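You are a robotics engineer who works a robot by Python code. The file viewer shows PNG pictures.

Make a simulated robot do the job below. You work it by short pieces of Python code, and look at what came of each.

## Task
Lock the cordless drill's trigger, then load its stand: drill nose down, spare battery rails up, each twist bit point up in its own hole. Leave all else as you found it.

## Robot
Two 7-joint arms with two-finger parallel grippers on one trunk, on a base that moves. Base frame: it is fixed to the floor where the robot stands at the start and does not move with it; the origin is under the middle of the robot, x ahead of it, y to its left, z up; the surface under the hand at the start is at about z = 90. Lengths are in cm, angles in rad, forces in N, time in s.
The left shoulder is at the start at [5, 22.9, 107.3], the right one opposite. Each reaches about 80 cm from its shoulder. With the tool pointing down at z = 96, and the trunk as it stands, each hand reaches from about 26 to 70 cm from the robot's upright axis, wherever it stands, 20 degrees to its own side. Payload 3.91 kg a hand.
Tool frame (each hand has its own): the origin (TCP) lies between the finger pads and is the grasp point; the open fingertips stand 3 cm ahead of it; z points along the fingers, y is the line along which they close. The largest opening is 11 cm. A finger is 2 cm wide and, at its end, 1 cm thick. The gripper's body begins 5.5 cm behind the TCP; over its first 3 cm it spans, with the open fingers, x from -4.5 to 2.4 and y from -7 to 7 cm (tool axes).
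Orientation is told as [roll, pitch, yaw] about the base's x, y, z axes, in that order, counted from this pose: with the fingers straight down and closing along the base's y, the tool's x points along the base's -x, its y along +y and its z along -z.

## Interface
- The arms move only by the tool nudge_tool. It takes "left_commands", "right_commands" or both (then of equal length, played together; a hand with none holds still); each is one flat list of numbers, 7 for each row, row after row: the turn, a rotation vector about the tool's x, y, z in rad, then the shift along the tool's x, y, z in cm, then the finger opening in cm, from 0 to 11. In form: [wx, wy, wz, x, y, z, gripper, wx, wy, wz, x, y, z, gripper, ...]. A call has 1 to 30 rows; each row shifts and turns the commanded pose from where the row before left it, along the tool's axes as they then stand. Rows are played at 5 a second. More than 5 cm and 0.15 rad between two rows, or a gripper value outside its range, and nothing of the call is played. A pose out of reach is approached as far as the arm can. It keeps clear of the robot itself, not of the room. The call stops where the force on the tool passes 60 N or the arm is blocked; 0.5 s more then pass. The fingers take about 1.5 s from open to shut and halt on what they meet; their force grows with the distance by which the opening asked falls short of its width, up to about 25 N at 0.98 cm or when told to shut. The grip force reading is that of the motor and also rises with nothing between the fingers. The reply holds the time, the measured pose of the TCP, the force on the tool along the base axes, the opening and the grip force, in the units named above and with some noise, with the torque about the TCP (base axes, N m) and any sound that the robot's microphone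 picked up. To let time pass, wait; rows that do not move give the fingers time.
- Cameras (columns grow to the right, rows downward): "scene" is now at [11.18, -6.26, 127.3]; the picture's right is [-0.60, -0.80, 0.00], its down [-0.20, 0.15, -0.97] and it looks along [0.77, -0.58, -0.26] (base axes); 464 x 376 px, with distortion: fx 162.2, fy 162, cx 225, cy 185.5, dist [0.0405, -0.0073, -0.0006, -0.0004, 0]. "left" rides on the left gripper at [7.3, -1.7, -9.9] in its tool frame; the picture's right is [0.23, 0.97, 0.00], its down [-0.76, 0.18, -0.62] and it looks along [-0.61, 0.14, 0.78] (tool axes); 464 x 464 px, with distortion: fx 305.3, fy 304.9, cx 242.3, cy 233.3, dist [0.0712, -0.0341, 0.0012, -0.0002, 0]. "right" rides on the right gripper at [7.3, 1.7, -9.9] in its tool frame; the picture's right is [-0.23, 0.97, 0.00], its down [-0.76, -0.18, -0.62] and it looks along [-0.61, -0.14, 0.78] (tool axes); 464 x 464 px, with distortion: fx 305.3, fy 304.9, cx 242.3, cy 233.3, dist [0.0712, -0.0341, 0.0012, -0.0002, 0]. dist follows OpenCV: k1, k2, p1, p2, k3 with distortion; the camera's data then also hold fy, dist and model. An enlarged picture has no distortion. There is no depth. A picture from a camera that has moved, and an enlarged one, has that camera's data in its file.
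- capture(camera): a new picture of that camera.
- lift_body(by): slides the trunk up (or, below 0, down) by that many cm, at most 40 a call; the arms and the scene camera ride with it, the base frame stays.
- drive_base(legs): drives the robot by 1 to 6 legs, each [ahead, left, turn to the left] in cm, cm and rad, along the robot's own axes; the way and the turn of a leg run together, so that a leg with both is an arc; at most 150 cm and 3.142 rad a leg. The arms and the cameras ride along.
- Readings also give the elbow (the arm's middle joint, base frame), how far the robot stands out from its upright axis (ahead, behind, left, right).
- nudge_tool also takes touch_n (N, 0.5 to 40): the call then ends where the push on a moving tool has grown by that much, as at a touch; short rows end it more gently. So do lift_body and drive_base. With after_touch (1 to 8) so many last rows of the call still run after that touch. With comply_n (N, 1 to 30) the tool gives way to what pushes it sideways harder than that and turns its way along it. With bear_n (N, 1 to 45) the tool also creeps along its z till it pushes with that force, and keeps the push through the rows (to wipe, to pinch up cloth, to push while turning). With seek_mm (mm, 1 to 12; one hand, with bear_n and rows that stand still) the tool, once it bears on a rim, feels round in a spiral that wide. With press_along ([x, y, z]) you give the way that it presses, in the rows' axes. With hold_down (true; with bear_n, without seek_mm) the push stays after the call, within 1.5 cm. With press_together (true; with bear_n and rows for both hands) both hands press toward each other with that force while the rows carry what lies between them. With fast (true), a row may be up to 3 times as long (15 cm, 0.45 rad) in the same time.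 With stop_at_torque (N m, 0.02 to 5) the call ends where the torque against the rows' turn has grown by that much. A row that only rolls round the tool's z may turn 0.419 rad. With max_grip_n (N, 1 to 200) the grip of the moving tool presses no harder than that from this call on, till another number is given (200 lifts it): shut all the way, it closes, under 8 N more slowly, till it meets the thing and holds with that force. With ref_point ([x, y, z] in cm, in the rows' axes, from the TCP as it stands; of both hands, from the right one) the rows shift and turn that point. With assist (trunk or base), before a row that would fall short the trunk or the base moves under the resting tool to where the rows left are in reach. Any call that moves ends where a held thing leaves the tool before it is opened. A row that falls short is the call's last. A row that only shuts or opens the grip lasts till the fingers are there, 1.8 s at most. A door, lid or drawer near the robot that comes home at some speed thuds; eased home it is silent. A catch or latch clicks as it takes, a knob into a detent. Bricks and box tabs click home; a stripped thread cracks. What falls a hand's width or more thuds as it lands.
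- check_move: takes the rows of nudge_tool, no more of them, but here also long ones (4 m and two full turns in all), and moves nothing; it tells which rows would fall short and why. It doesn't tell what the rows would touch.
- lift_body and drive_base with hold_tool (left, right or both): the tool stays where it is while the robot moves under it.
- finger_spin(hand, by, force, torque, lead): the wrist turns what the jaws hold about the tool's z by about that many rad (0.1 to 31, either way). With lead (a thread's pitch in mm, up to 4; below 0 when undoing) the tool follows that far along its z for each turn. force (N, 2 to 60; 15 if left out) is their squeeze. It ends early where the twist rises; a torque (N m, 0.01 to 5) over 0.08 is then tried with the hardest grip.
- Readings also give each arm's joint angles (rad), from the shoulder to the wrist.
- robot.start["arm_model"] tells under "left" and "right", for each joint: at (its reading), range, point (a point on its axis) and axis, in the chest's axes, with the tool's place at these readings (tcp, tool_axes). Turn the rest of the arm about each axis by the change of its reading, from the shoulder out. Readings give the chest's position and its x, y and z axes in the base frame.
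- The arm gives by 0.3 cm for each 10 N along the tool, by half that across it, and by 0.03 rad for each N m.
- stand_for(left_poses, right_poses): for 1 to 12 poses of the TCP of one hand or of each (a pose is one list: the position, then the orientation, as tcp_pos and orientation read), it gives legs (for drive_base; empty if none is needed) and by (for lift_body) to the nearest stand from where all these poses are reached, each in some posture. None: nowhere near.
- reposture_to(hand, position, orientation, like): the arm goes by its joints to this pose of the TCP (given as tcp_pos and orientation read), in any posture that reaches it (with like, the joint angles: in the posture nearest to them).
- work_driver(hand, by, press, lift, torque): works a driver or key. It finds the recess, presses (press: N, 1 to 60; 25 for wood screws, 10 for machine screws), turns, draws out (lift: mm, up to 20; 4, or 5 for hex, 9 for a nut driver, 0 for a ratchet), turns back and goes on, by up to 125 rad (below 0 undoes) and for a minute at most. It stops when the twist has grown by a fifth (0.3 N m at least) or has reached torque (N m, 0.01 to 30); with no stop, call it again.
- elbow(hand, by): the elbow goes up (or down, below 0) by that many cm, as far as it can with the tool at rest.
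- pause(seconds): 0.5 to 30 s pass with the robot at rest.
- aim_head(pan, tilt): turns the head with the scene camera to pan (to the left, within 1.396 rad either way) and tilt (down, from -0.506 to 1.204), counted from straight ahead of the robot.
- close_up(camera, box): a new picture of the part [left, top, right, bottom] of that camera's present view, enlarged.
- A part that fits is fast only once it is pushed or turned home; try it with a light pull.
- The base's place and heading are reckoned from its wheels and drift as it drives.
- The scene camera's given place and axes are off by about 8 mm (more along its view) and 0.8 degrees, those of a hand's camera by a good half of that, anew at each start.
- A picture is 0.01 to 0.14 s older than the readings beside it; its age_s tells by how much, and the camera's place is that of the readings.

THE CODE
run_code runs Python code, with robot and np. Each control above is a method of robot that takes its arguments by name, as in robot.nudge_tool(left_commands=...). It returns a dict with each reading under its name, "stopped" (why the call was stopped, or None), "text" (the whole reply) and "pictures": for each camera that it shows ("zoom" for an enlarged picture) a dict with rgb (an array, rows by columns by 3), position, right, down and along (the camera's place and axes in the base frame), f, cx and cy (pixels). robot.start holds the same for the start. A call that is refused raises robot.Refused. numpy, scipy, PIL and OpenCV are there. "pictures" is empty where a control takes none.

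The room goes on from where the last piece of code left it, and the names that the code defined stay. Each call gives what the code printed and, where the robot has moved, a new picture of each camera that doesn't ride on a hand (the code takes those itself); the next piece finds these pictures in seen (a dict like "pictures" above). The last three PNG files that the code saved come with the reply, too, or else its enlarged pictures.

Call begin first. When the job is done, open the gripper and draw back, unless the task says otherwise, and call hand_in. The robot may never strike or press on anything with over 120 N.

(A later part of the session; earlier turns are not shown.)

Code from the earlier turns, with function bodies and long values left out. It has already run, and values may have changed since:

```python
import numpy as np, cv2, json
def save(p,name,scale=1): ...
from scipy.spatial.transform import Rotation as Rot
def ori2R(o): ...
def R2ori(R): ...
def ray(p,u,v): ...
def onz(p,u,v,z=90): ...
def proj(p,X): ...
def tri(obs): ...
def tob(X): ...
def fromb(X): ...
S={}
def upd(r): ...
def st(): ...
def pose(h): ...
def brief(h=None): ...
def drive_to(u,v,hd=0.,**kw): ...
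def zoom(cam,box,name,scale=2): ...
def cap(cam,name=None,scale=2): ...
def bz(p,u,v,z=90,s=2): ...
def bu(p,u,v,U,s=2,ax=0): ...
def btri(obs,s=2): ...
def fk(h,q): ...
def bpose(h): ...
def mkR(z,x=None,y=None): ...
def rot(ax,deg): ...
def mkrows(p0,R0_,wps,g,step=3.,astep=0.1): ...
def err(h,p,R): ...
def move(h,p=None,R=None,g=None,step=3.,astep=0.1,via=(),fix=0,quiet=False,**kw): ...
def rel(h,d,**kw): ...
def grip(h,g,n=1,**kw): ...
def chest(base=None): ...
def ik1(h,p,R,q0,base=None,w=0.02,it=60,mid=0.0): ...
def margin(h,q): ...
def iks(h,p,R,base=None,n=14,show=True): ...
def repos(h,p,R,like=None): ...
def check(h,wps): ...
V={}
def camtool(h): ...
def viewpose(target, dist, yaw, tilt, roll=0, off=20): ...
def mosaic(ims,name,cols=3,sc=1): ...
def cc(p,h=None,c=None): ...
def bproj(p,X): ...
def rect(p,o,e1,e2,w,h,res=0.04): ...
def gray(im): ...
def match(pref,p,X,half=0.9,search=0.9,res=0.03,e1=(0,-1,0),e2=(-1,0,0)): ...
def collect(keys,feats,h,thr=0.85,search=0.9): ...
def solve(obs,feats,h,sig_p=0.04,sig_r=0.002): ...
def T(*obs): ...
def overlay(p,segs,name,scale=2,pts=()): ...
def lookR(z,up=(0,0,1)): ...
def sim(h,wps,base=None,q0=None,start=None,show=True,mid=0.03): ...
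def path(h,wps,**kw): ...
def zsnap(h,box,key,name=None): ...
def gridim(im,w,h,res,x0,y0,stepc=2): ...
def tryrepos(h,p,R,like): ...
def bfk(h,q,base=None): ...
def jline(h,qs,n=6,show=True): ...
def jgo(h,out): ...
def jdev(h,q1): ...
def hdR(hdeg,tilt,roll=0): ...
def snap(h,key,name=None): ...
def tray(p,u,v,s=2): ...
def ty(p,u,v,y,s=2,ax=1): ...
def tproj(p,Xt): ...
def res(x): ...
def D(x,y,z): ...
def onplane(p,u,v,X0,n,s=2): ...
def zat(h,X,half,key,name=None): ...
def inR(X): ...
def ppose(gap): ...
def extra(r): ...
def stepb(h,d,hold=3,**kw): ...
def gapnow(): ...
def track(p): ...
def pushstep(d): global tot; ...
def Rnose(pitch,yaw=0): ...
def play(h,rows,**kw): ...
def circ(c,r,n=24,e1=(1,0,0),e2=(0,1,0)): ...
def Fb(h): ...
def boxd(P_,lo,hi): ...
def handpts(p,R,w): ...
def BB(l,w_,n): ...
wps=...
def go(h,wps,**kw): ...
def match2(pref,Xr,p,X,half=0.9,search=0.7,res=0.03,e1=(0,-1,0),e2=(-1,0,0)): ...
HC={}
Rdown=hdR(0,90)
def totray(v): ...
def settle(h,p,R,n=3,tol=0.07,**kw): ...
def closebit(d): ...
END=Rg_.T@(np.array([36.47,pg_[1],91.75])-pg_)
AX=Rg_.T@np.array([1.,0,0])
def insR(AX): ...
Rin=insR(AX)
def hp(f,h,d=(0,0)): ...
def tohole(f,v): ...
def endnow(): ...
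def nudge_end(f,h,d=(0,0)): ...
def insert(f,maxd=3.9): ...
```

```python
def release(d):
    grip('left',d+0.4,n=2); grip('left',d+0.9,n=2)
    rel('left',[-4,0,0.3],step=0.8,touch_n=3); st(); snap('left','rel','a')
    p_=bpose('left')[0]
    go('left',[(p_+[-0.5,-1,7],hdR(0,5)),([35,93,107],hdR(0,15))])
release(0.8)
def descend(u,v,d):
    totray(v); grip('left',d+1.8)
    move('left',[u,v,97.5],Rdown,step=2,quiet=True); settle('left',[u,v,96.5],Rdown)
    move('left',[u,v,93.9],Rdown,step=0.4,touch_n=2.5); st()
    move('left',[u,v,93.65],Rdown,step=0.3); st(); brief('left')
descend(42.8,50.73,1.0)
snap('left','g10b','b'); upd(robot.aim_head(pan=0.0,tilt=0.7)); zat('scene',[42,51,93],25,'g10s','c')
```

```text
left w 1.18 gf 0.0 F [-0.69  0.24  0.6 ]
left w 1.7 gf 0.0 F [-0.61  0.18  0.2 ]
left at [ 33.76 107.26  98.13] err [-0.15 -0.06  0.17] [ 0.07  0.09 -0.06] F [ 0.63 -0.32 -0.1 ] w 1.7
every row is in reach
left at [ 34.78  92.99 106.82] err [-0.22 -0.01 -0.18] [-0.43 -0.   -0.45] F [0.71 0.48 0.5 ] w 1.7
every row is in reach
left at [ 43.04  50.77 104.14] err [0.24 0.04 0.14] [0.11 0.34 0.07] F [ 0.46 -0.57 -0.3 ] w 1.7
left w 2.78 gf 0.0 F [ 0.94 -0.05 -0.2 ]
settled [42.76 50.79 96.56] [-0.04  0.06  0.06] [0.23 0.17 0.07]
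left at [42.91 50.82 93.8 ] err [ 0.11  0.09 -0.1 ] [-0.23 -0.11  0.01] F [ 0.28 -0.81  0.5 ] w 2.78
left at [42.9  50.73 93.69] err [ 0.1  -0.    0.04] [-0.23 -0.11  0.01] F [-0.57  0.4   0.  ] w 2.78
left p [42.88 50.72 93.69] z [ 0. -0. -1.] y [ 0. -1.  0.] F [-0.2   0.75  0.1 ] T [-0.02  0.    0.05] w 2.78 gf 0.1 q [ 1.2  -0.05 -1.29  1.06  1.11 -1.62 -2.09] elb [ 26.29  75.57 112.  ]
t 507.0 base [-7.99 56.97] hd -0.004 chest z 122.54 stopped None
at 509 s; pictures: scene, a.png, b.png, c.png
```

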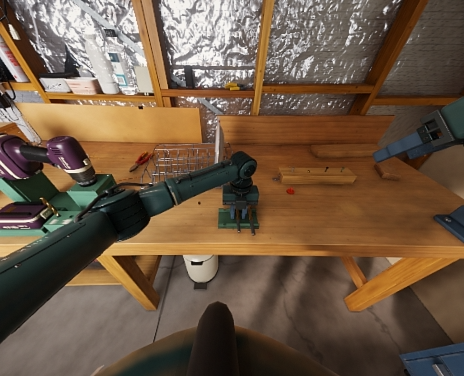

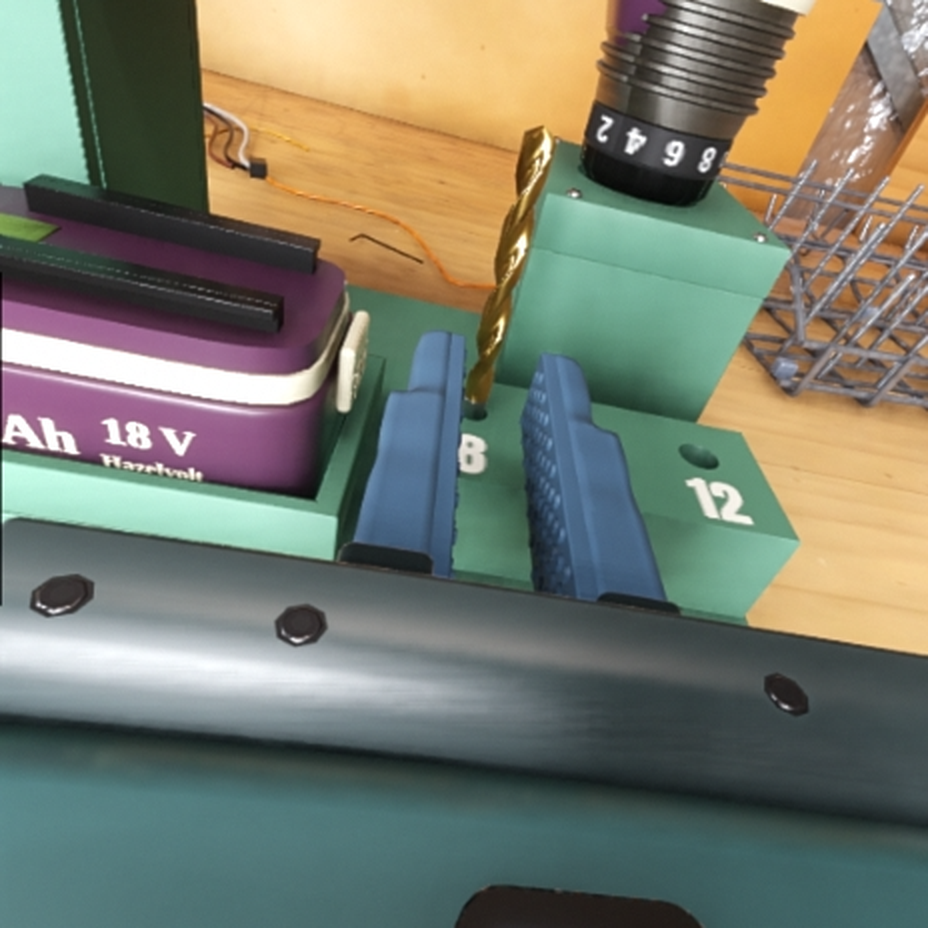

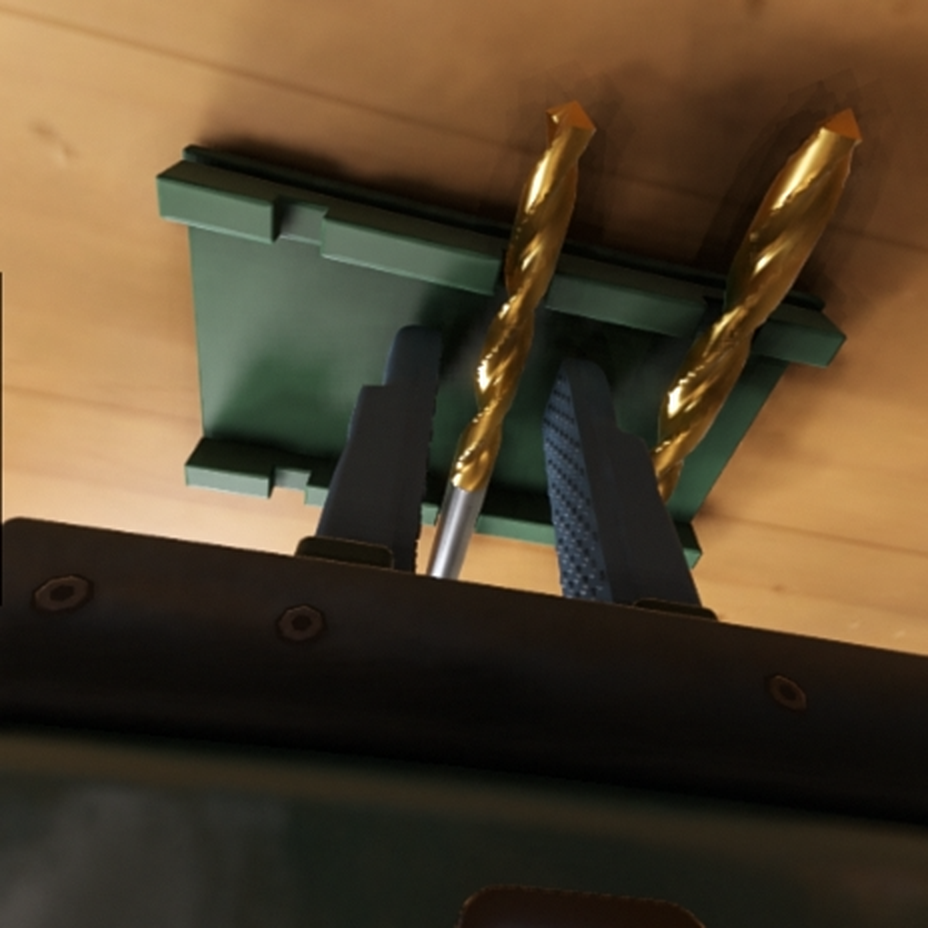

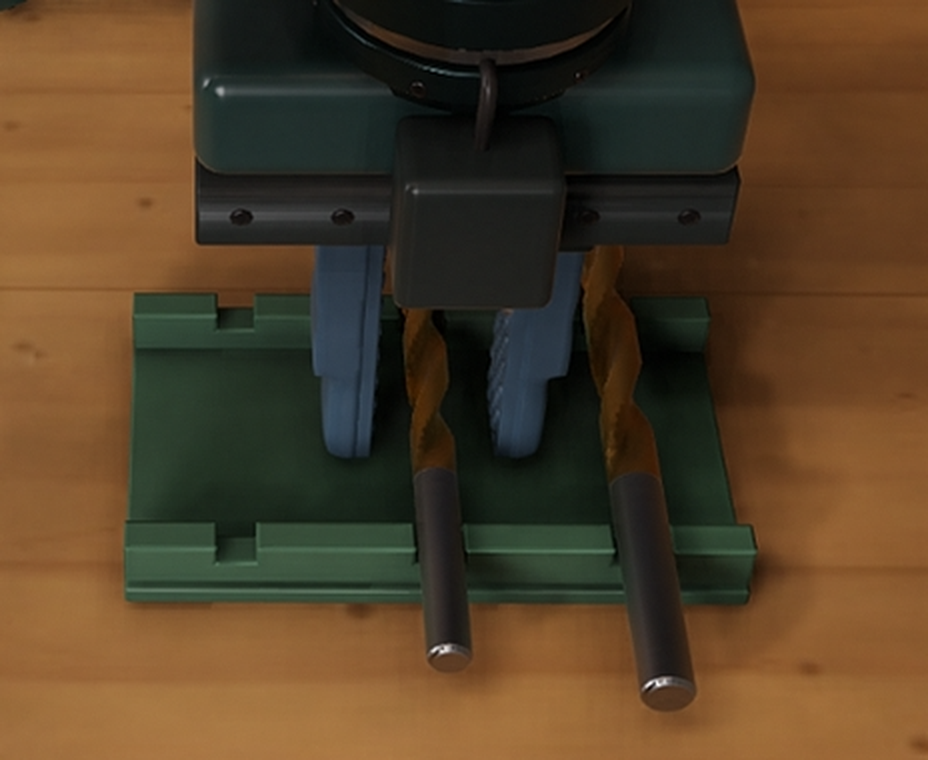

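```python
pg_,Rg_=closebit(1.0); pa=snap('left','g10c')
rel('left',[0,0,3],step=0.5); st(); pb=snap('left','g10d')
END=Rg_.T@(np.array([35.6,pg_[1],91.57])-pg_); AX=Rg_.T@np.array([1.,0,0]); END[1]=0; AX[1]=0; print(END,AX); Rin=insR(AX)
tohole('h10',50.7); nudge_end('h10',0.25); nudge_end('h10',0.2)
pc_=snap('left','i10'); mosaic([pa['rgb'],pb['rgb'],pc_['rgb']],'b',3)
upd(robot.aim_head(pan=0.85,tilt=0.6)); zat('scene',HC['h10']+[0,0,1],9,'i10s','a')
```

```text
left w 1.68 gf 0.0 F [ 0.32  0.63 -0.3 ]
left w 0.9 gf 9.0 F [ 0.63 -0.32  0.2 ]
left w 0.88 gf 24.2 F [-0.5  -0.01  0.2 ]
left p [42.9  50.76 93.69] z [ 0. -0. -1.] y [-0. -1.  0.] F [-0.42  0.79  0.3 ] T [ 0.01 -0.03  0.01] w 0.88 gf 25.2 q [ 1.2  -0.05 -1.29  1.06  1.11 -1.63 -2.09] elb [ 26.29  75.57 112.  ]
t 511.7 base [-7.99 56.97] hd -0.004 chest z 122.54 stopped None
left at [42.71 50.75 96.77] err [-0.19 -0.    0.08] [-0.11  0.   -0.  ] F [ 0.56 -0.76 -0.2 ] w 0.88
[-7.3   0.    2.11] [1. 0. 0.]
every row is in reach
left at [ 37.97 103.56 105.61] err [ 0.15 -0.03 -0.23] [0.35 0.22 0.13] F [-0.05  0.28  0.1 ] w 0.88
settled [ 37.87 103.62 102.77] [0.05 0.03 0.03] [-0.19 -0.06 -0.09]
end-hole [-0.04  0.    0.24] ang [-0.14 -0.02 -0.26] F [ 0.29  0.41 -0.3 ]
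end-hole [-0.06 -0.15  0.14] ang [-0.14 -0.02 -0.32] F [-0.2  -0.11 -0.2 ]
at 530 s; pictures: scene, b.png, a.png
```

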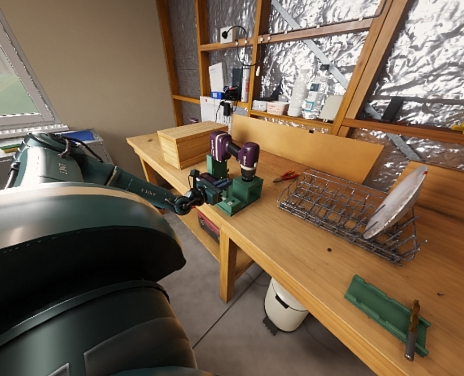

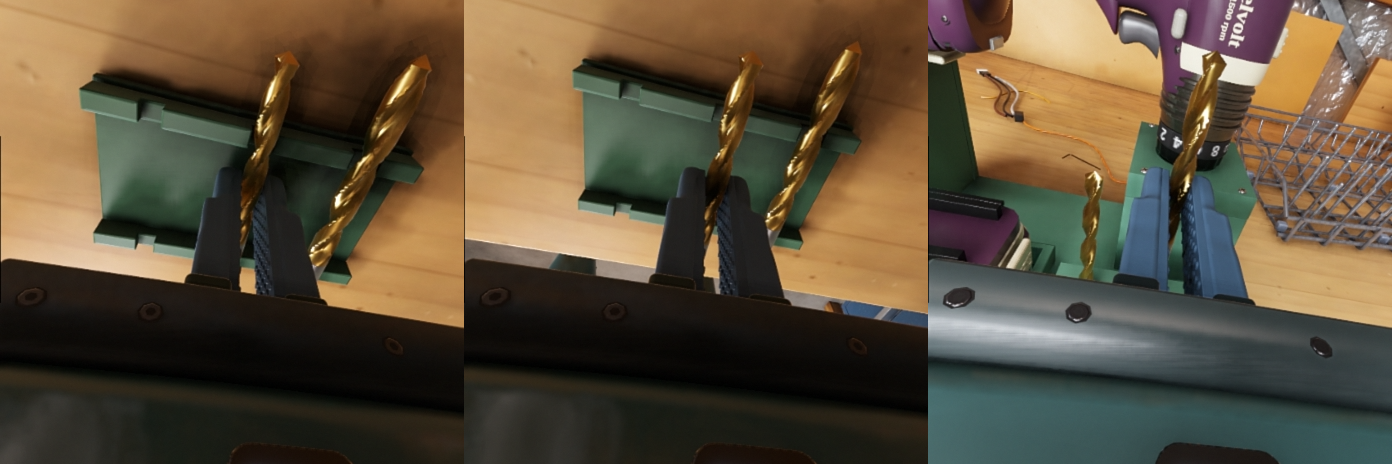

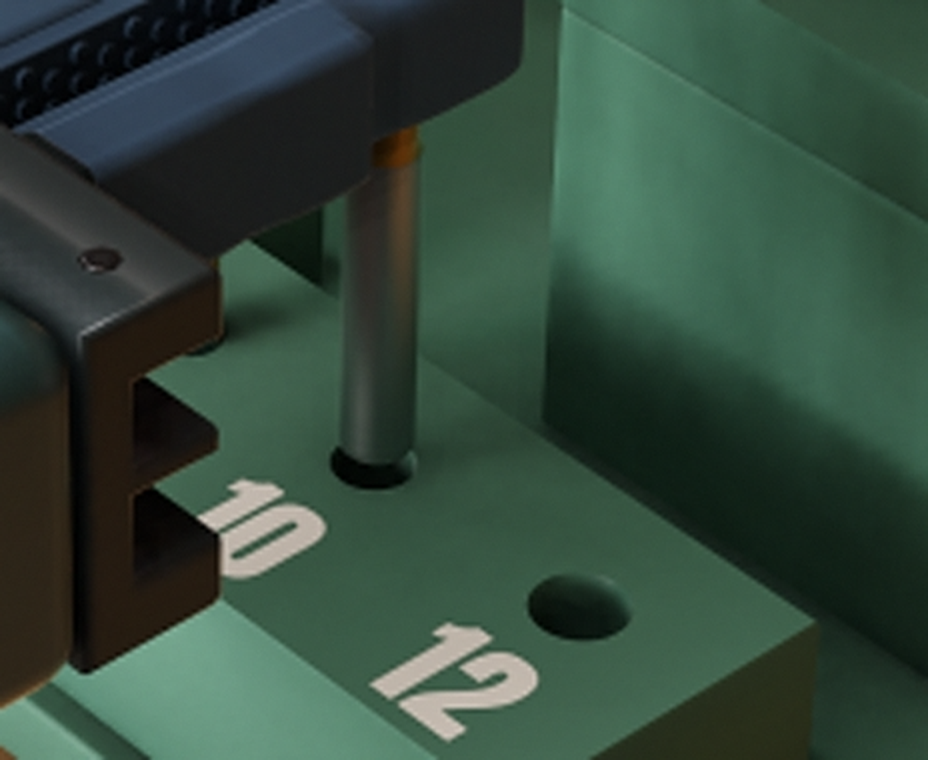

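```python
nudge_end('h10',0.15)
insert('h10')
zat('scene',HC['h10']+[0,0,3],20,'i10s','a'); snap('left','i10','b')
```

```text
end-hole [-0.01  0.17  0.18] ang [-0.04  0.04 -0.26] F [-0.08 -0.8  -0.5 ]
[0.16 0.03 0.11] [ 0.38 -1.37 -0.1 ] [-0.01  0.04 -0.01]
[ 0.02  0.09 -0.13] [ 0.15 -1.7   0.1 ] [ 0.01  0.01 -0.01]
[ 0.04 -0.01 -0.32] [ 0.42 -0.79  1.  ] [ 0.01 -0.01 -0.02]
[-0.1  -0.1  -0.33] [ 0.71 -1.6  -0.6 ] [-0.02 -0.02  0.01]
[-0.07 -0.04 -0.52] [ 0.54 -1.48  0.2 ] [ 0.01  0.   -0.02]
[-0.02  0.   -1.01] [ 0.67 -0.96  0.  ] [-0.01  0.04  0.02]
[ 0.02 -0.09 -1.4 ] [-0.19 -0.97  0.1 ] [0.04 0.02 0.01]
[-0.06 -0.15 -1.85] [-0.36 -0.85 -1.8 ] [-0.04  0.03  0.02]
[-0.07 -0.05 -2.13] [ 0.24 -1.39 -0.2 ] [-0.02 -0.03 -0.02]
[-0.02 -0.06 -2.54] [ 0.24 -0.53 -0.5 ] [-0.01  0.01  0.01]
[ 0.09 -0.08 -2.76] [ 0.16 -2.56 -0.5 ] [0.02 0.05 0.02]
[-0.03 -0.05 -3.04] [ 0.04 -0.64  0.1 ] [0.02 0.01 0.01]
[ 0.02 -0.02 -3.16] [ 0.08 -0.06 -0.5 ] [ 0.03  0.05 -0.02]
[ 0.08 -0.08 -3.28] [-0.28  0.81 -0.1 ] [ 0.06  0.03 -0.01]
[ 0.05 -0.03 -3.6 ] [-1.    1.19 -0.2 ] [0.07 0.03 0.05]
[ 0.03 -0.09 -3.81] [1.75 0.23 0.7 ] [ 0.11 -0.02  0.06]
[ 0.03 -0.08 -3.83] [-0.36 -0.85  3.9 ] [ 0.05 -0.06  0.01]
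at 556 s; pictures: scene, a.png, b.png
```

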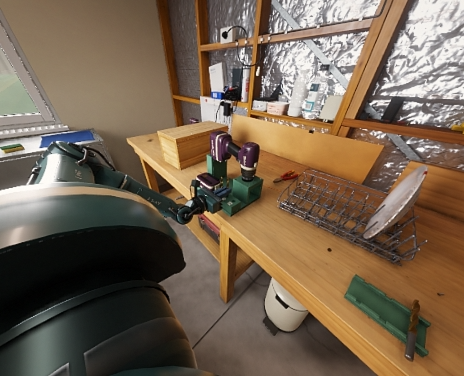

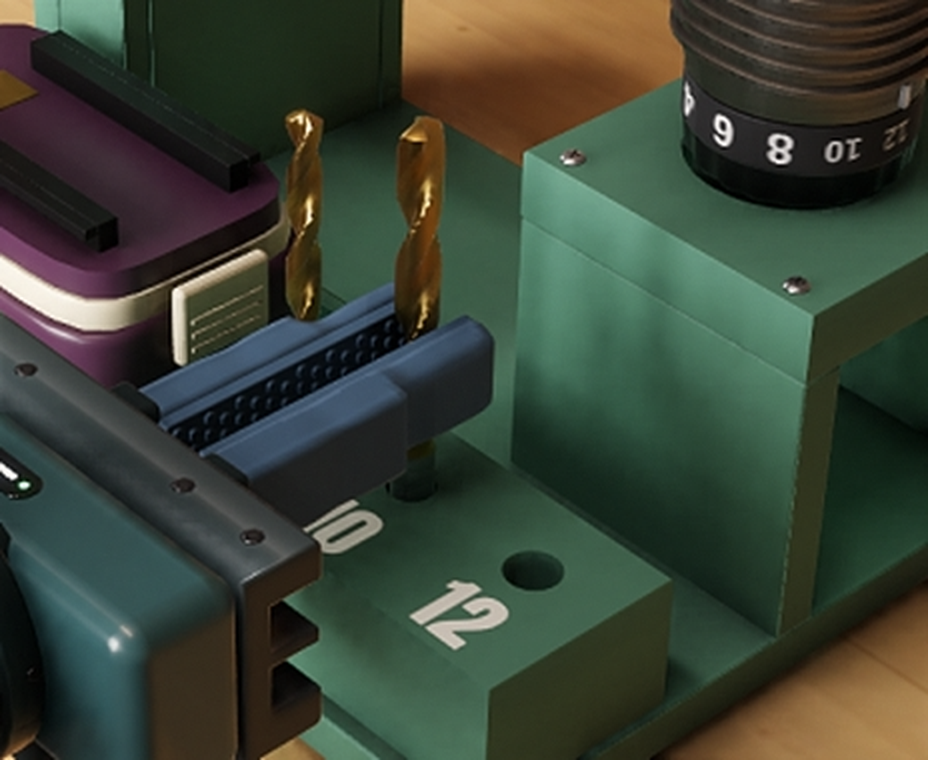

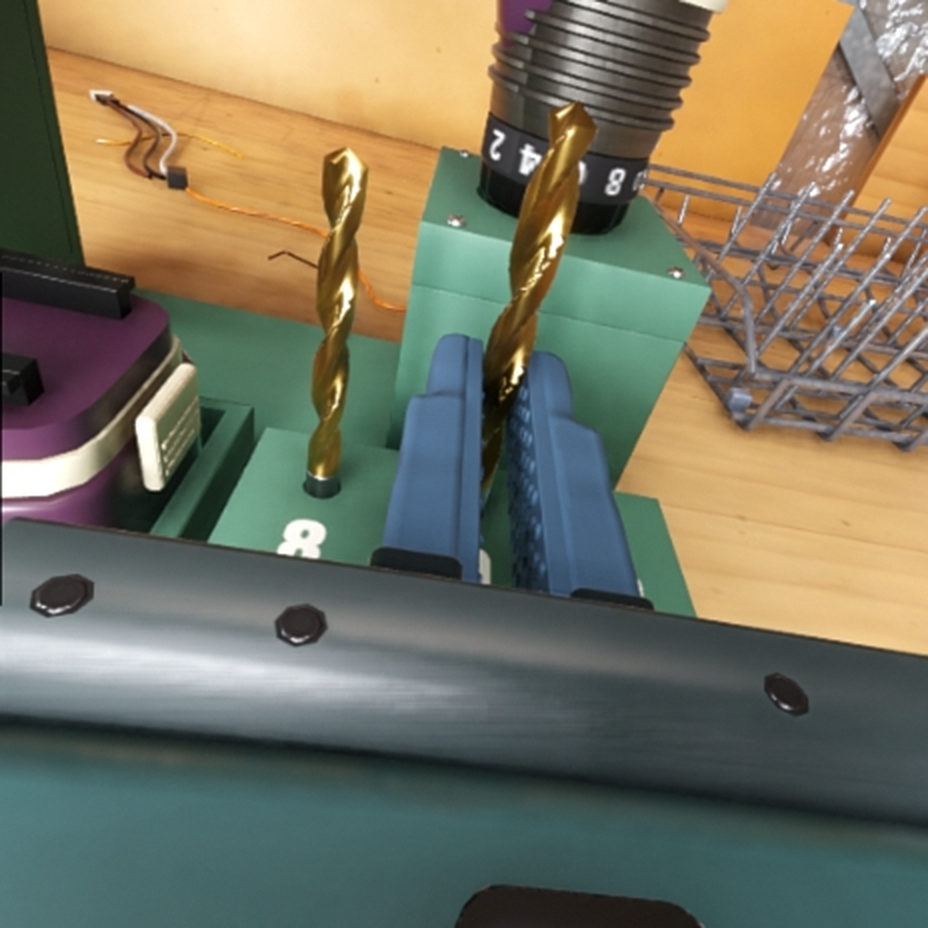

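```python
release(1.0)
descend(42.5,46.28,1.2)
snap('left','g12b','b'); upd(robot.aim_head(pan=0.0,tilt=0.7)); zat('scene',[42,48,93],25,'g12s','c')
```

```text
left w 1.38 gf 0.1 F [-0.31 -0.27  0.8 ]
left w 1.89 gf 0.0 F [-0.24  0.53  0.  ]
left at [ 33.92 103.56  98.54] err [ 0.13  0.05 -0.21] [-0.04 -0.05 -0.  ] F [-0.28 -0.05 -0.1 ] w 1.89
every row is in reach
left at [ 35.02  92.95 106.82] err [ 0.02 -0.05 -0.18] [-0.03  0.23  0.13] F [-0.22  1.25 -0.2 ] w 1.89
every row is in reach
left at [ 42.78  46.28 103.98] err [-0.02 -0.   -0.02] [-0.11  0.17 -0.1 ] F [-0.7  -0.12  0.  ] w 1.89
left w 2.98 gf 0.0 F [0.45 0.29 0.3 ]
settled [42.4  46.23 96.39] [-0.1  -0.05 -0.11] [ 0.29 -0.23  0.07]
left at [42.59 46.31 94.15] err [0.09 0.03 0.25] [0.23 0.06 0.01] F [-0.31 -1.13  0.8 ] w 2.98
left at [42.51 46.25 93.45] err [ 0.01 -0.03 -0.2 ] [ 0.06 -0.4   0.07] F [0.5  0.01 1.9 ] w 2.98
left p [42.52 46.24 93.44] z [ 0.  0. -1.] y [ 0. -1. -0.] F [-0.34 -0.13  2.2 ] T [0.03 0.   0.02] w 2.98 gf 0.1 q [ 1.2  -0.21 -1.27  0.88  1.06 -1.61 -2.12] elb [ 25.25  70.89 112.07]
t 577.2 base [-7.99 56.97] hd -0.004 chest z 122.36 stopped None
at 579 s; pictures: scene, a.png, b.png, c.png
```

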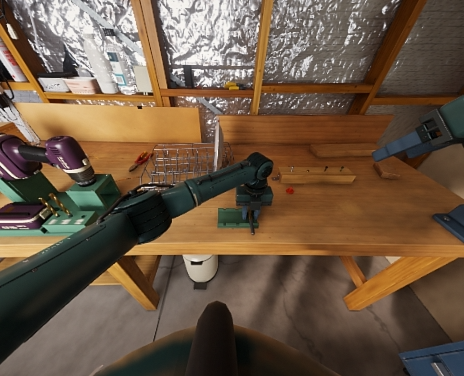

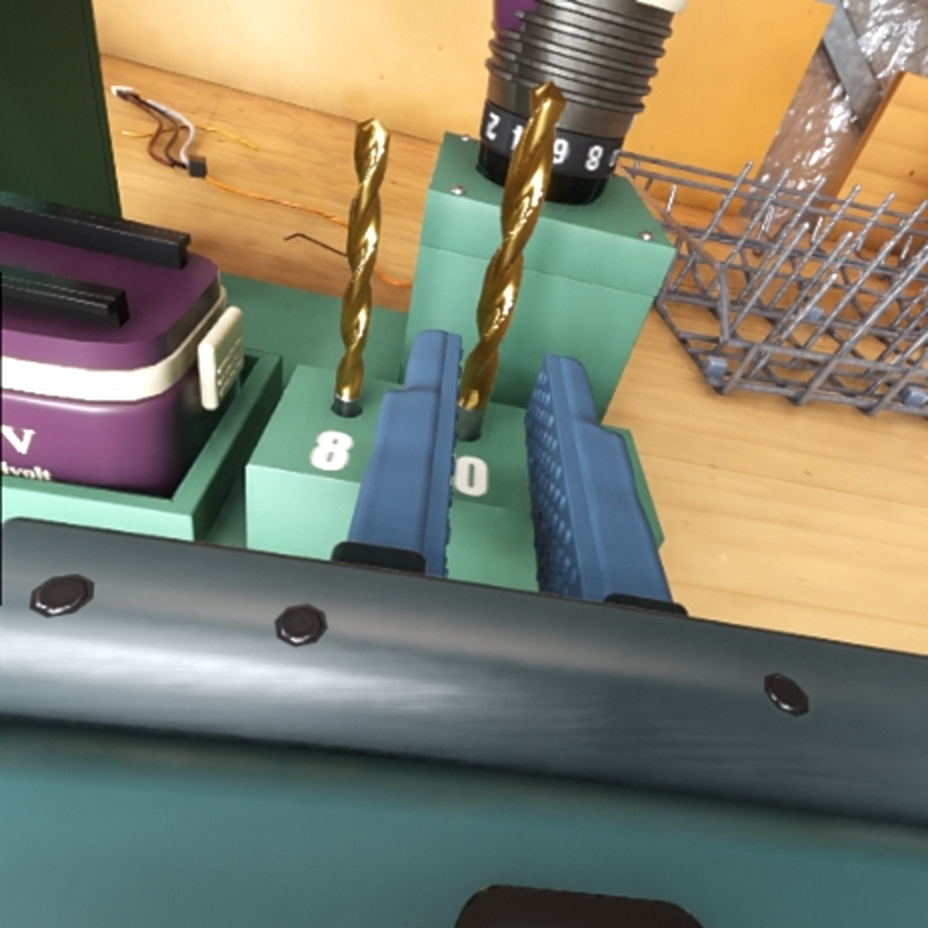

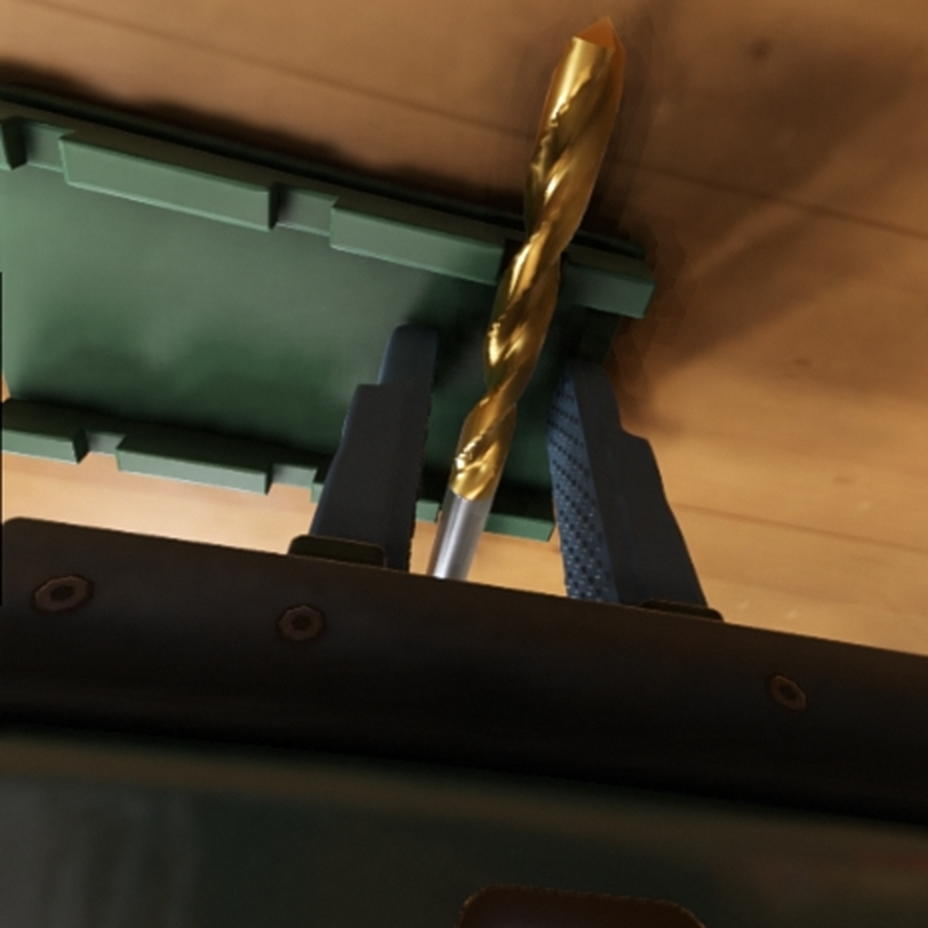

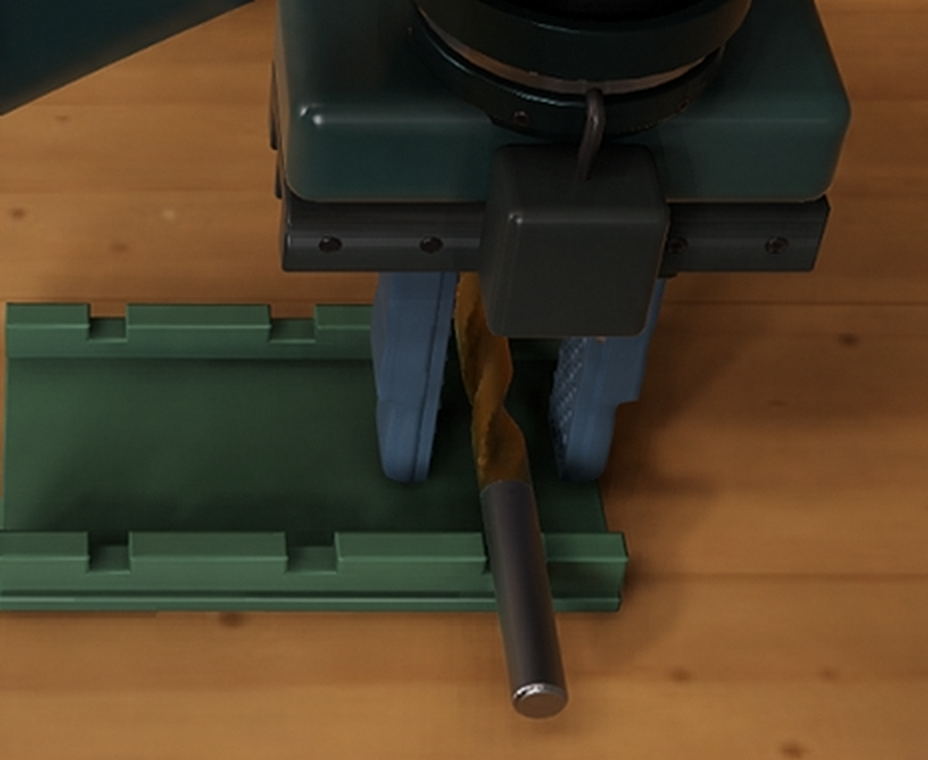

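```python
stepb('left',[0,0.03,0.28],hold=4)
pg_,Rg_=closebit(1.2); pa=snap('left','g12c')
rel('left',[0,0,3],step=0.5); st(); pb=snap('left','g12d')
END=Rg_.T@(np.array([34.65,pg_[1],91.67])-pg_); AX=Rg_.T@np.array([1.,0,0]); END[1]=0; AX[1]=0; print(END,AX); Rin=insR(AX)
tohole('h12',46.3); nudge_end('h12',0.25)
pc_=snap('left','i12'); mosaic([pa['rgb'],pb['rgb'],pc_['rgb']],'b',3)
upd(robot.aim_head(pan=0.85,tilt=0.6)); zat('scene',HC['h12']+[0,0,1],9,'i12s','a'); print(endnow()-HC['h12'])
```

```text
left w 1.89 gf 0.0 F [ 0.6  -0.54  0.2 ]
left w 1.16 gf 5.8 F [-1.4   0.62  0.1 ]
left w 1.09 gf 25.1 F [-0.14 -0.02 -0.1 ]
left p [42.4  46.35 93.81] z [ 0.  0. -1.] y [ 0. -1. -0.] F [ 0.   0.  -0.8] T [-0.01  0.01 -0.01] w 1.09 gf 25.2 q [ 1.21 -0.2  -1.27  0.89  1.06 -1.61 -2.11] elb [ 25.65  71.06 112.31]
t 582.8 base [-7.99 56.97] hd -0.004 chest z 122.36 stopped None
left at [42.4  46.39 96.8 ] err [ 0.01  0.04 -0.01] [0. 0. 0.] F [ 0.08 -0.06 -0.6 ] w 1.09
[-7.76  0.    2.1 ] [1. 0. 0.]
every row is in reach
left at [ 37.91  99.48 106.29] err [ 0.11 -0.19  0.  ] [0.08 0.02 0.24] F [ 0.05 -0.28 -0.2 ] w 1.09
settled [ 37.86  99.61 103.28] [ 0.06 -0.06  0.09] [-0.43 -0.38 -0.38]
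end-hole [-0.1   0.14  0.22] ang [-0.46 -0.43 -0.27] F [ 0.15 -0.48 -1.  ]
[-0.1   0.14  0.23]
at 601 s; pictures: scene, b.png, a.png
```

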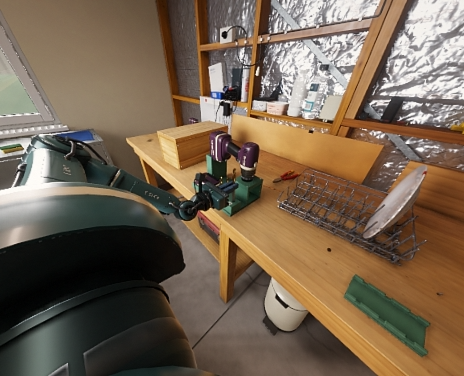

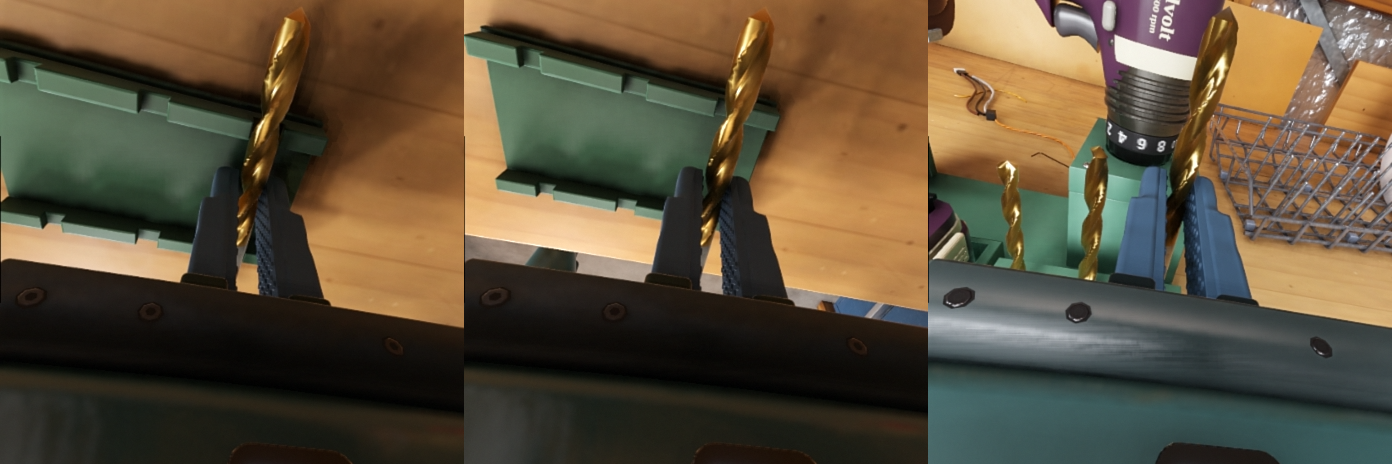

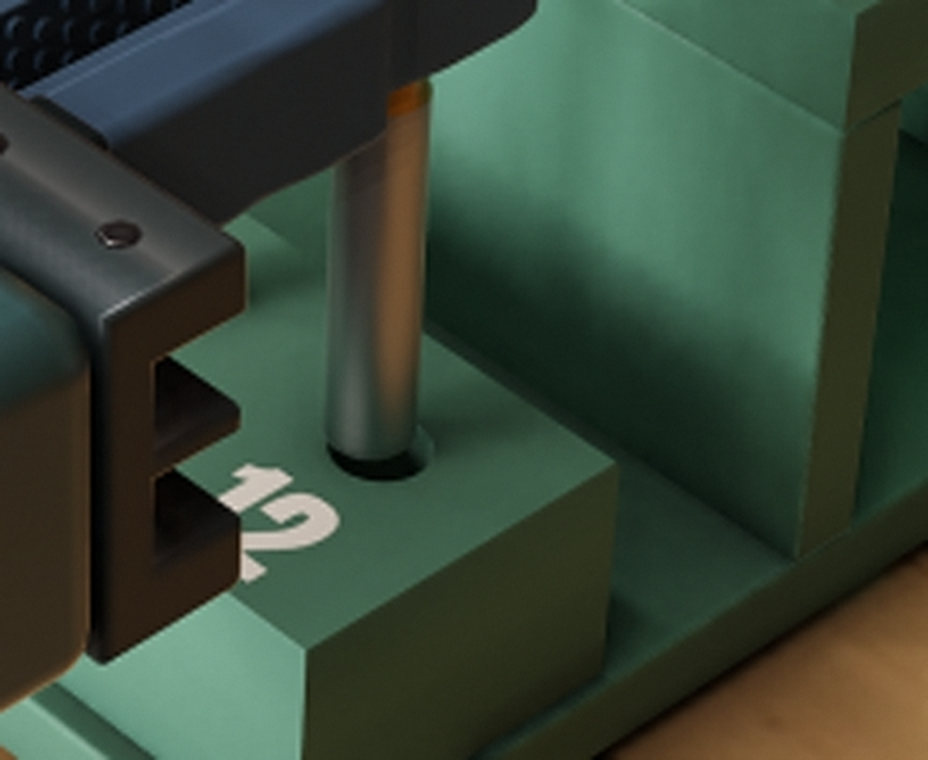

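```python
stepb('left',[0.07,-0.11,0],hold=4); print(endnow()-HC['h12'])
insert('h12',4.2)
zat('scene',HC['h12']+[0,0,4],22,'i12s','a'); snap('left','i12','b')
```

```text
[-0.01  0.06  0.15]
[-0.09  0.05  0.01] [-1.08  0.03  0.  ] [0.04 0.07 0.  ]
[ 0.03  0.02 -0.1 ] [-0.21  0.39  0.1 ] [ 0.01 -0.02  0.01]
[-0.02  0.03 -0.19] [-0.06 -0.08  0.6 ] [ 0.03 -0.02  0.01]
[-0.12  0.13 -0.39] [-0.61  0.18  0.9 ] [-0.01  0.01  0.  ]
[ 0.03  0.07 -0.55] [-0.48 -0.15 -0.5 ] [0.02 0.02 0.03]
[ 0.02  0.12 -0.85] [-0.51 -0.38  0.2 ] [-0.02  0.05 -0.01]
[-0.02  0.03 -1.28] [-1.11 -1.05 -0.1 ] [-0.03 -0.03 -0.02]
[-0.14  0.03 -1.73] [-0.86 -0.01 -0.8 ] [-0.01 -0.   -0.03]
[-0.13 -0.03 -2.04] [-0.7  -0.12 -0.1 ] [-0.06  0.    0.  ]
[-0.11  0.06 -2.53] [-0.31 -0.27 -0.4 ] [ 0.02  0.03 -0.01]
[ 0.07 -0.05 -2.69] [-0.57 -0.46 -0.2 ] [-0.02  0.01 -0.02]
[-0.05 -0.04 -2.91] [-2.1   0.14  0.2 ] [0.01 0.04 0.03]
[-0.07 -0.01 -3.02] [ 0.5  -1.21 -0.8 ] [-0.06 -0.01 -0.02]
[ 0.02 -0.04 -3.29] [ 1.62 -0.65  0.7 ] [-0.04 -0.06 -0.02]
[ 0.03  0.   -3.56] [-0.98  0.69 -0.9 ] [-0.02  0.03  0.02]
[-0.1   0.01 -3.67] [0.11 1.02 2.4 ] [-0.04 -0.04  0.02]
at 623 s; pictures: scene, a.png, b.png
```

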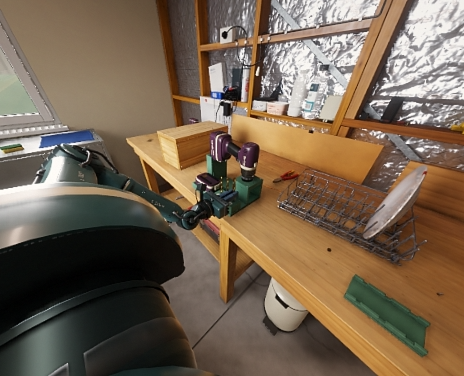

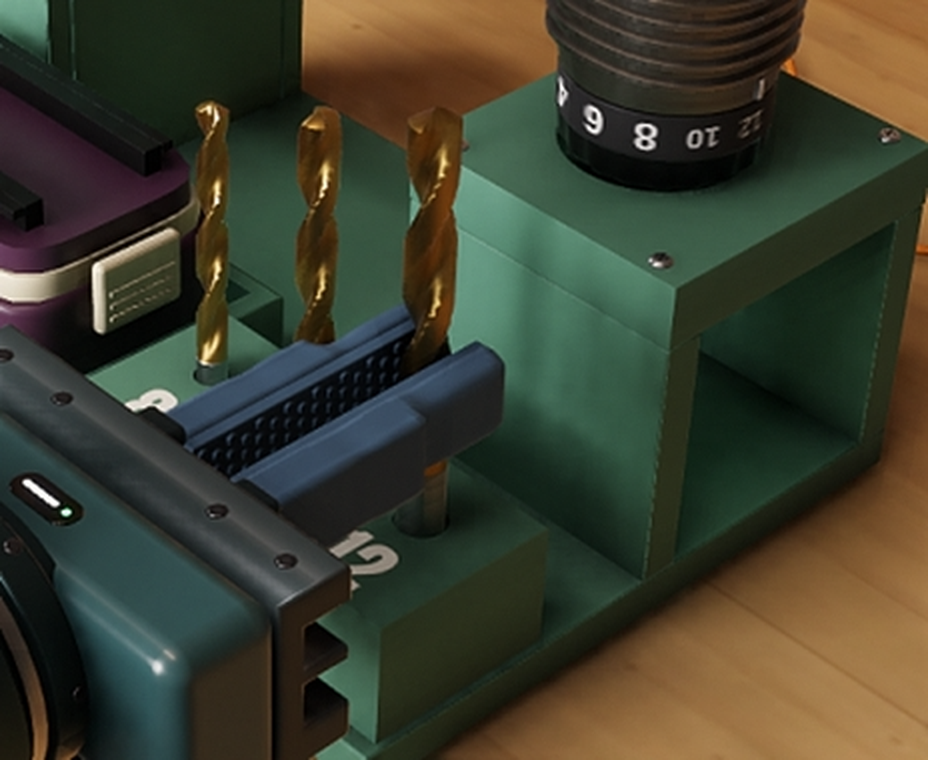

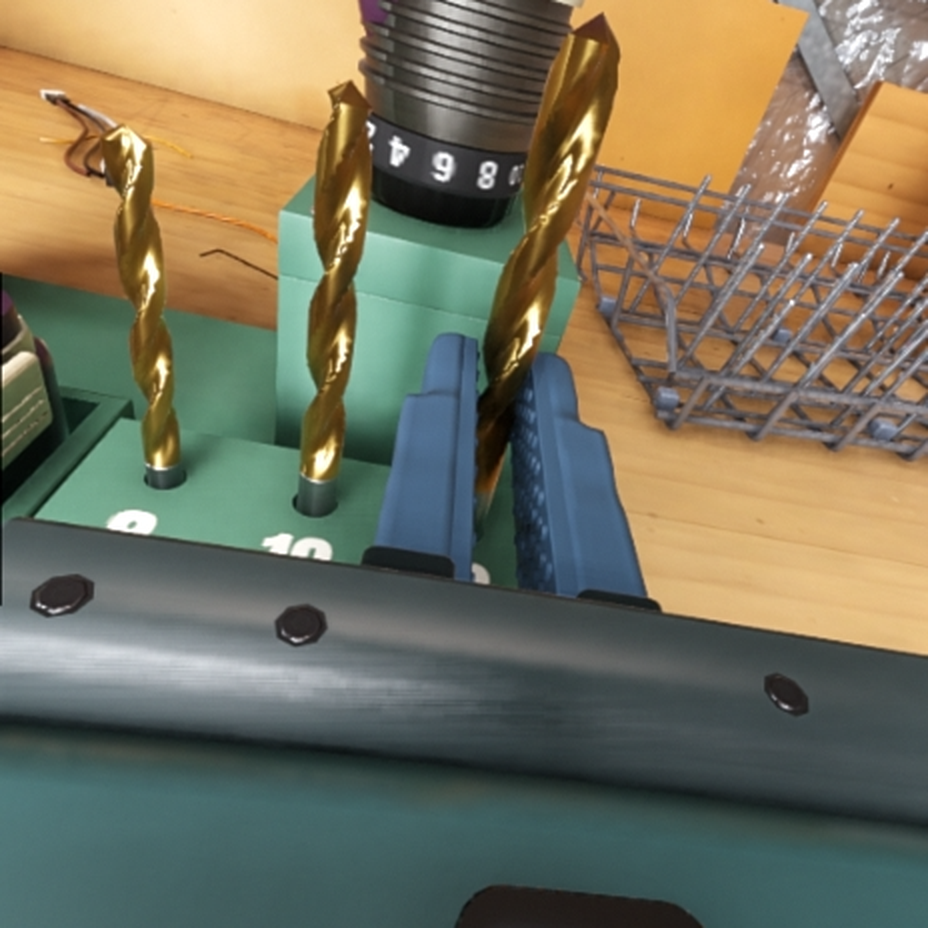

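```python
grip('left',1.6,n=2); grip('left',2.1,n=2)
rel('left',[-4.5,0,0.3],step=0.8,touch_n=3)
go('left',[([27,107,105],hdR(0,-5))]); grip('left',11); upd(robot.pause(seconds=2))
snap('left','f1','a')
zat('left',[47.5,105,108.5],60,'f2','b')
zat('scene',[45,110,101],42,'f3','c')
```

```text
left w 1.62 gf 0.1 F [-0.79  0.44 -0.7 ]
left w 2.09 gf 0.0 F [-0.11  1.06  0.3 ]
left at [33.23 99.73 99.32] err [-0.01  0.07 -0.03] [-0.04 -0.05  0.17] F [ 0.4  -0.65 -0.3 ] w 2.09
every row is in reach
left at [ 27.05 106.93 105.08] err [ 0.05 -0.07  0.08] [ 0.08  0.31 -0.5 ] F [ 0.15 -0.48  0.5 ] w 2.09
left w 10.99 gf 0.0 F [-0.13  0.34  0.8 ]
at 632 s; pictures: scene, a.png, b.png, c.png
```

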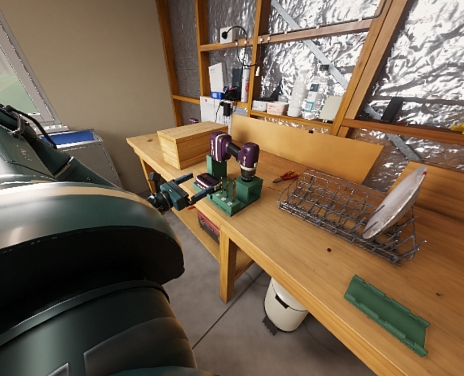

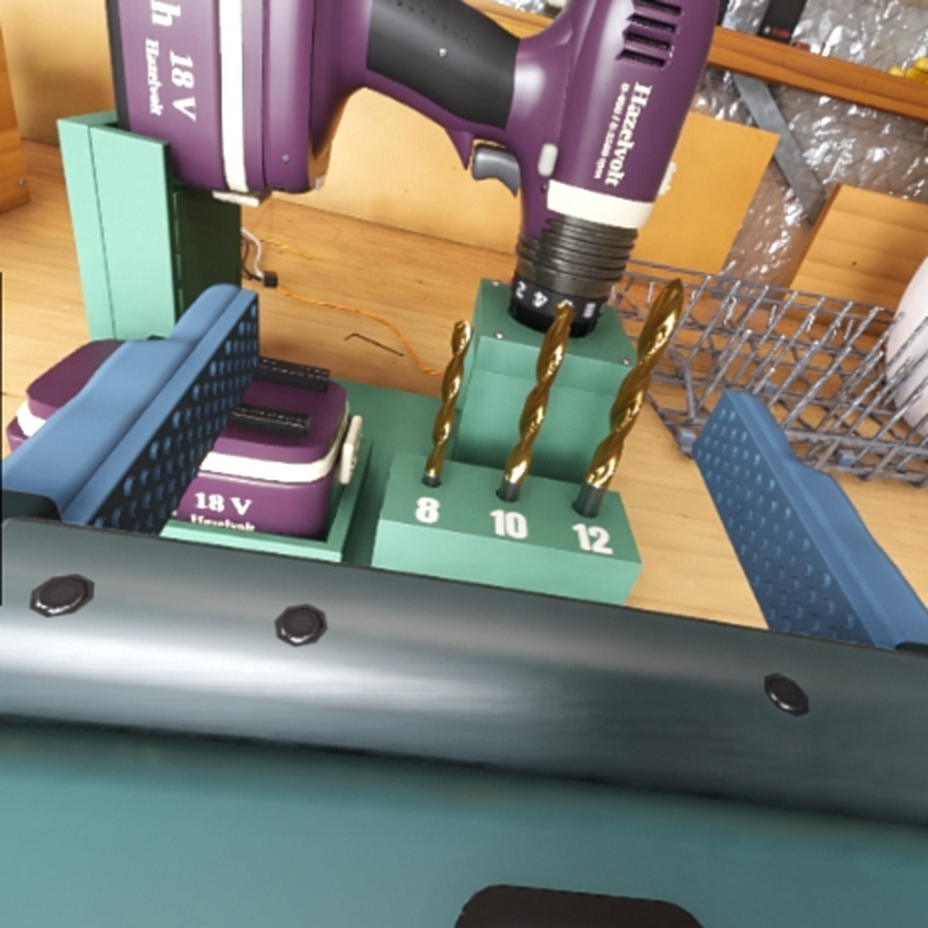

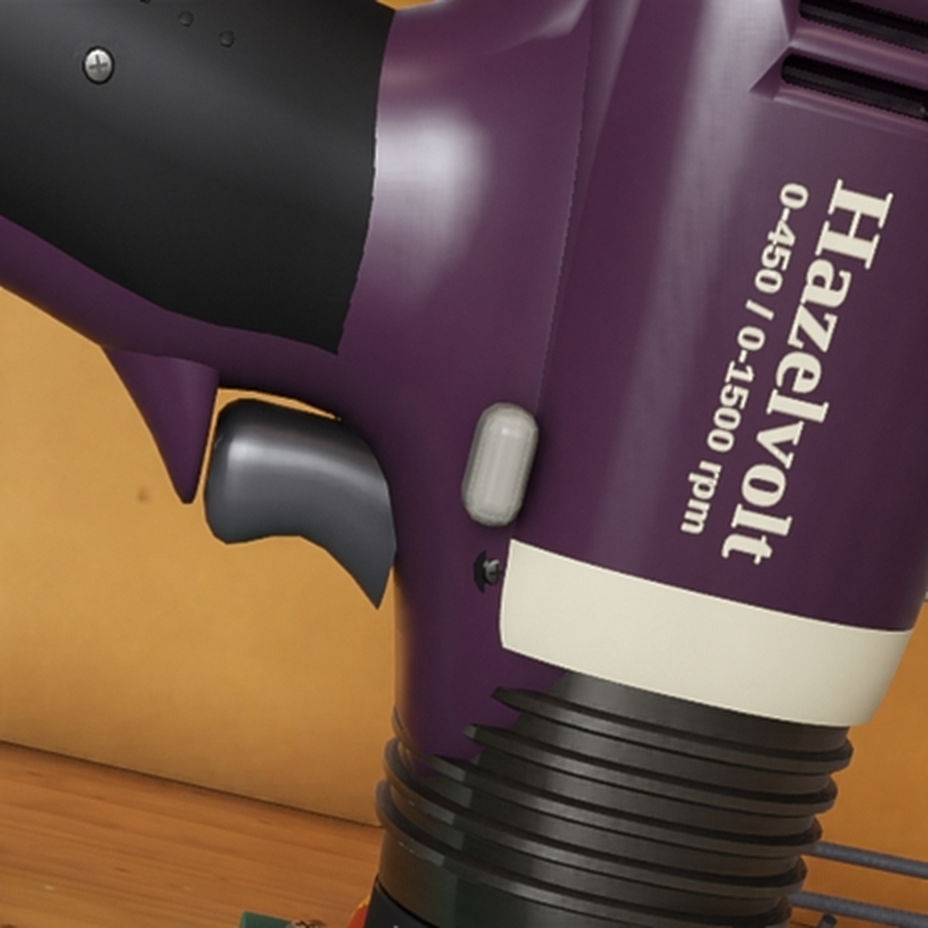

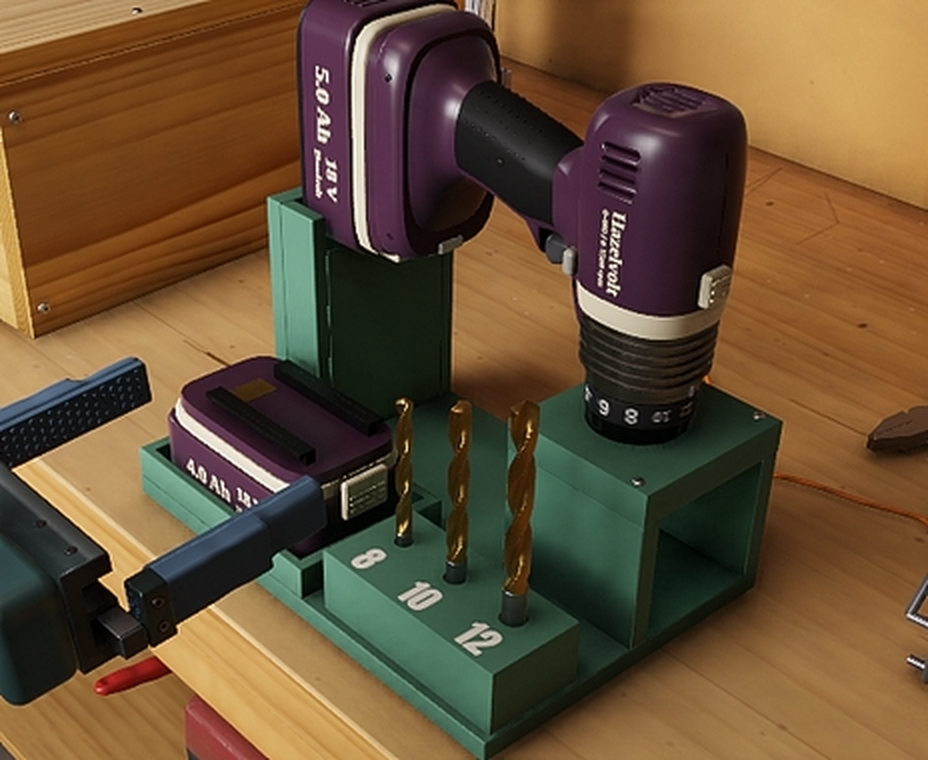

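```python
go('left',[([28,110,116],hdR(0,30)),([28,112,126],hdR(30,65))])
upd(robot.lift_body(by=4)); drive_to(0,98); upd(robot.aim_head(pan=0.1,tilt=0.6)); brief()
wps=[([42,130,128],hdR(60,78)),([48.8,114,125],hdR(90,90))]
sim('left',wps); go('left',wps); st()
zat('left',[50.3,105.5,108.8],70,'f4','a'); save(V['f4_full'],'b.png',2)
```

```text
left hand would fall short: row 2 (row 2: joint 2, 5 at its end (1 is at the shoulder); short by 7.2 cm and 0.576 rad; another posture of the arm reaches the last pose; with assist the robot looks for a place from which the rows are in reach)
Traceback (most recent call last):
  File "code108", line 2, in <module>
    go('left',[([28,110,116],hdR(0,30)),([28,112,126],hdR(30,65))])
    ~~^^^^^^^^^^^^^^^^^^^^^^^^^^^^^^^^^^^^^^^^^^^^^^^^^^^^^^^^^^^^^
  File "code93", line 4, in go
    if 'every row' not in r['text']: raise RuntimeError('not in reach')
                                     ^^^^^^^^^^^^^^^^^^^^^^^^^^^^^^^^^^
RuntimeError: not in reach
at 632 s; pictures: scene
```

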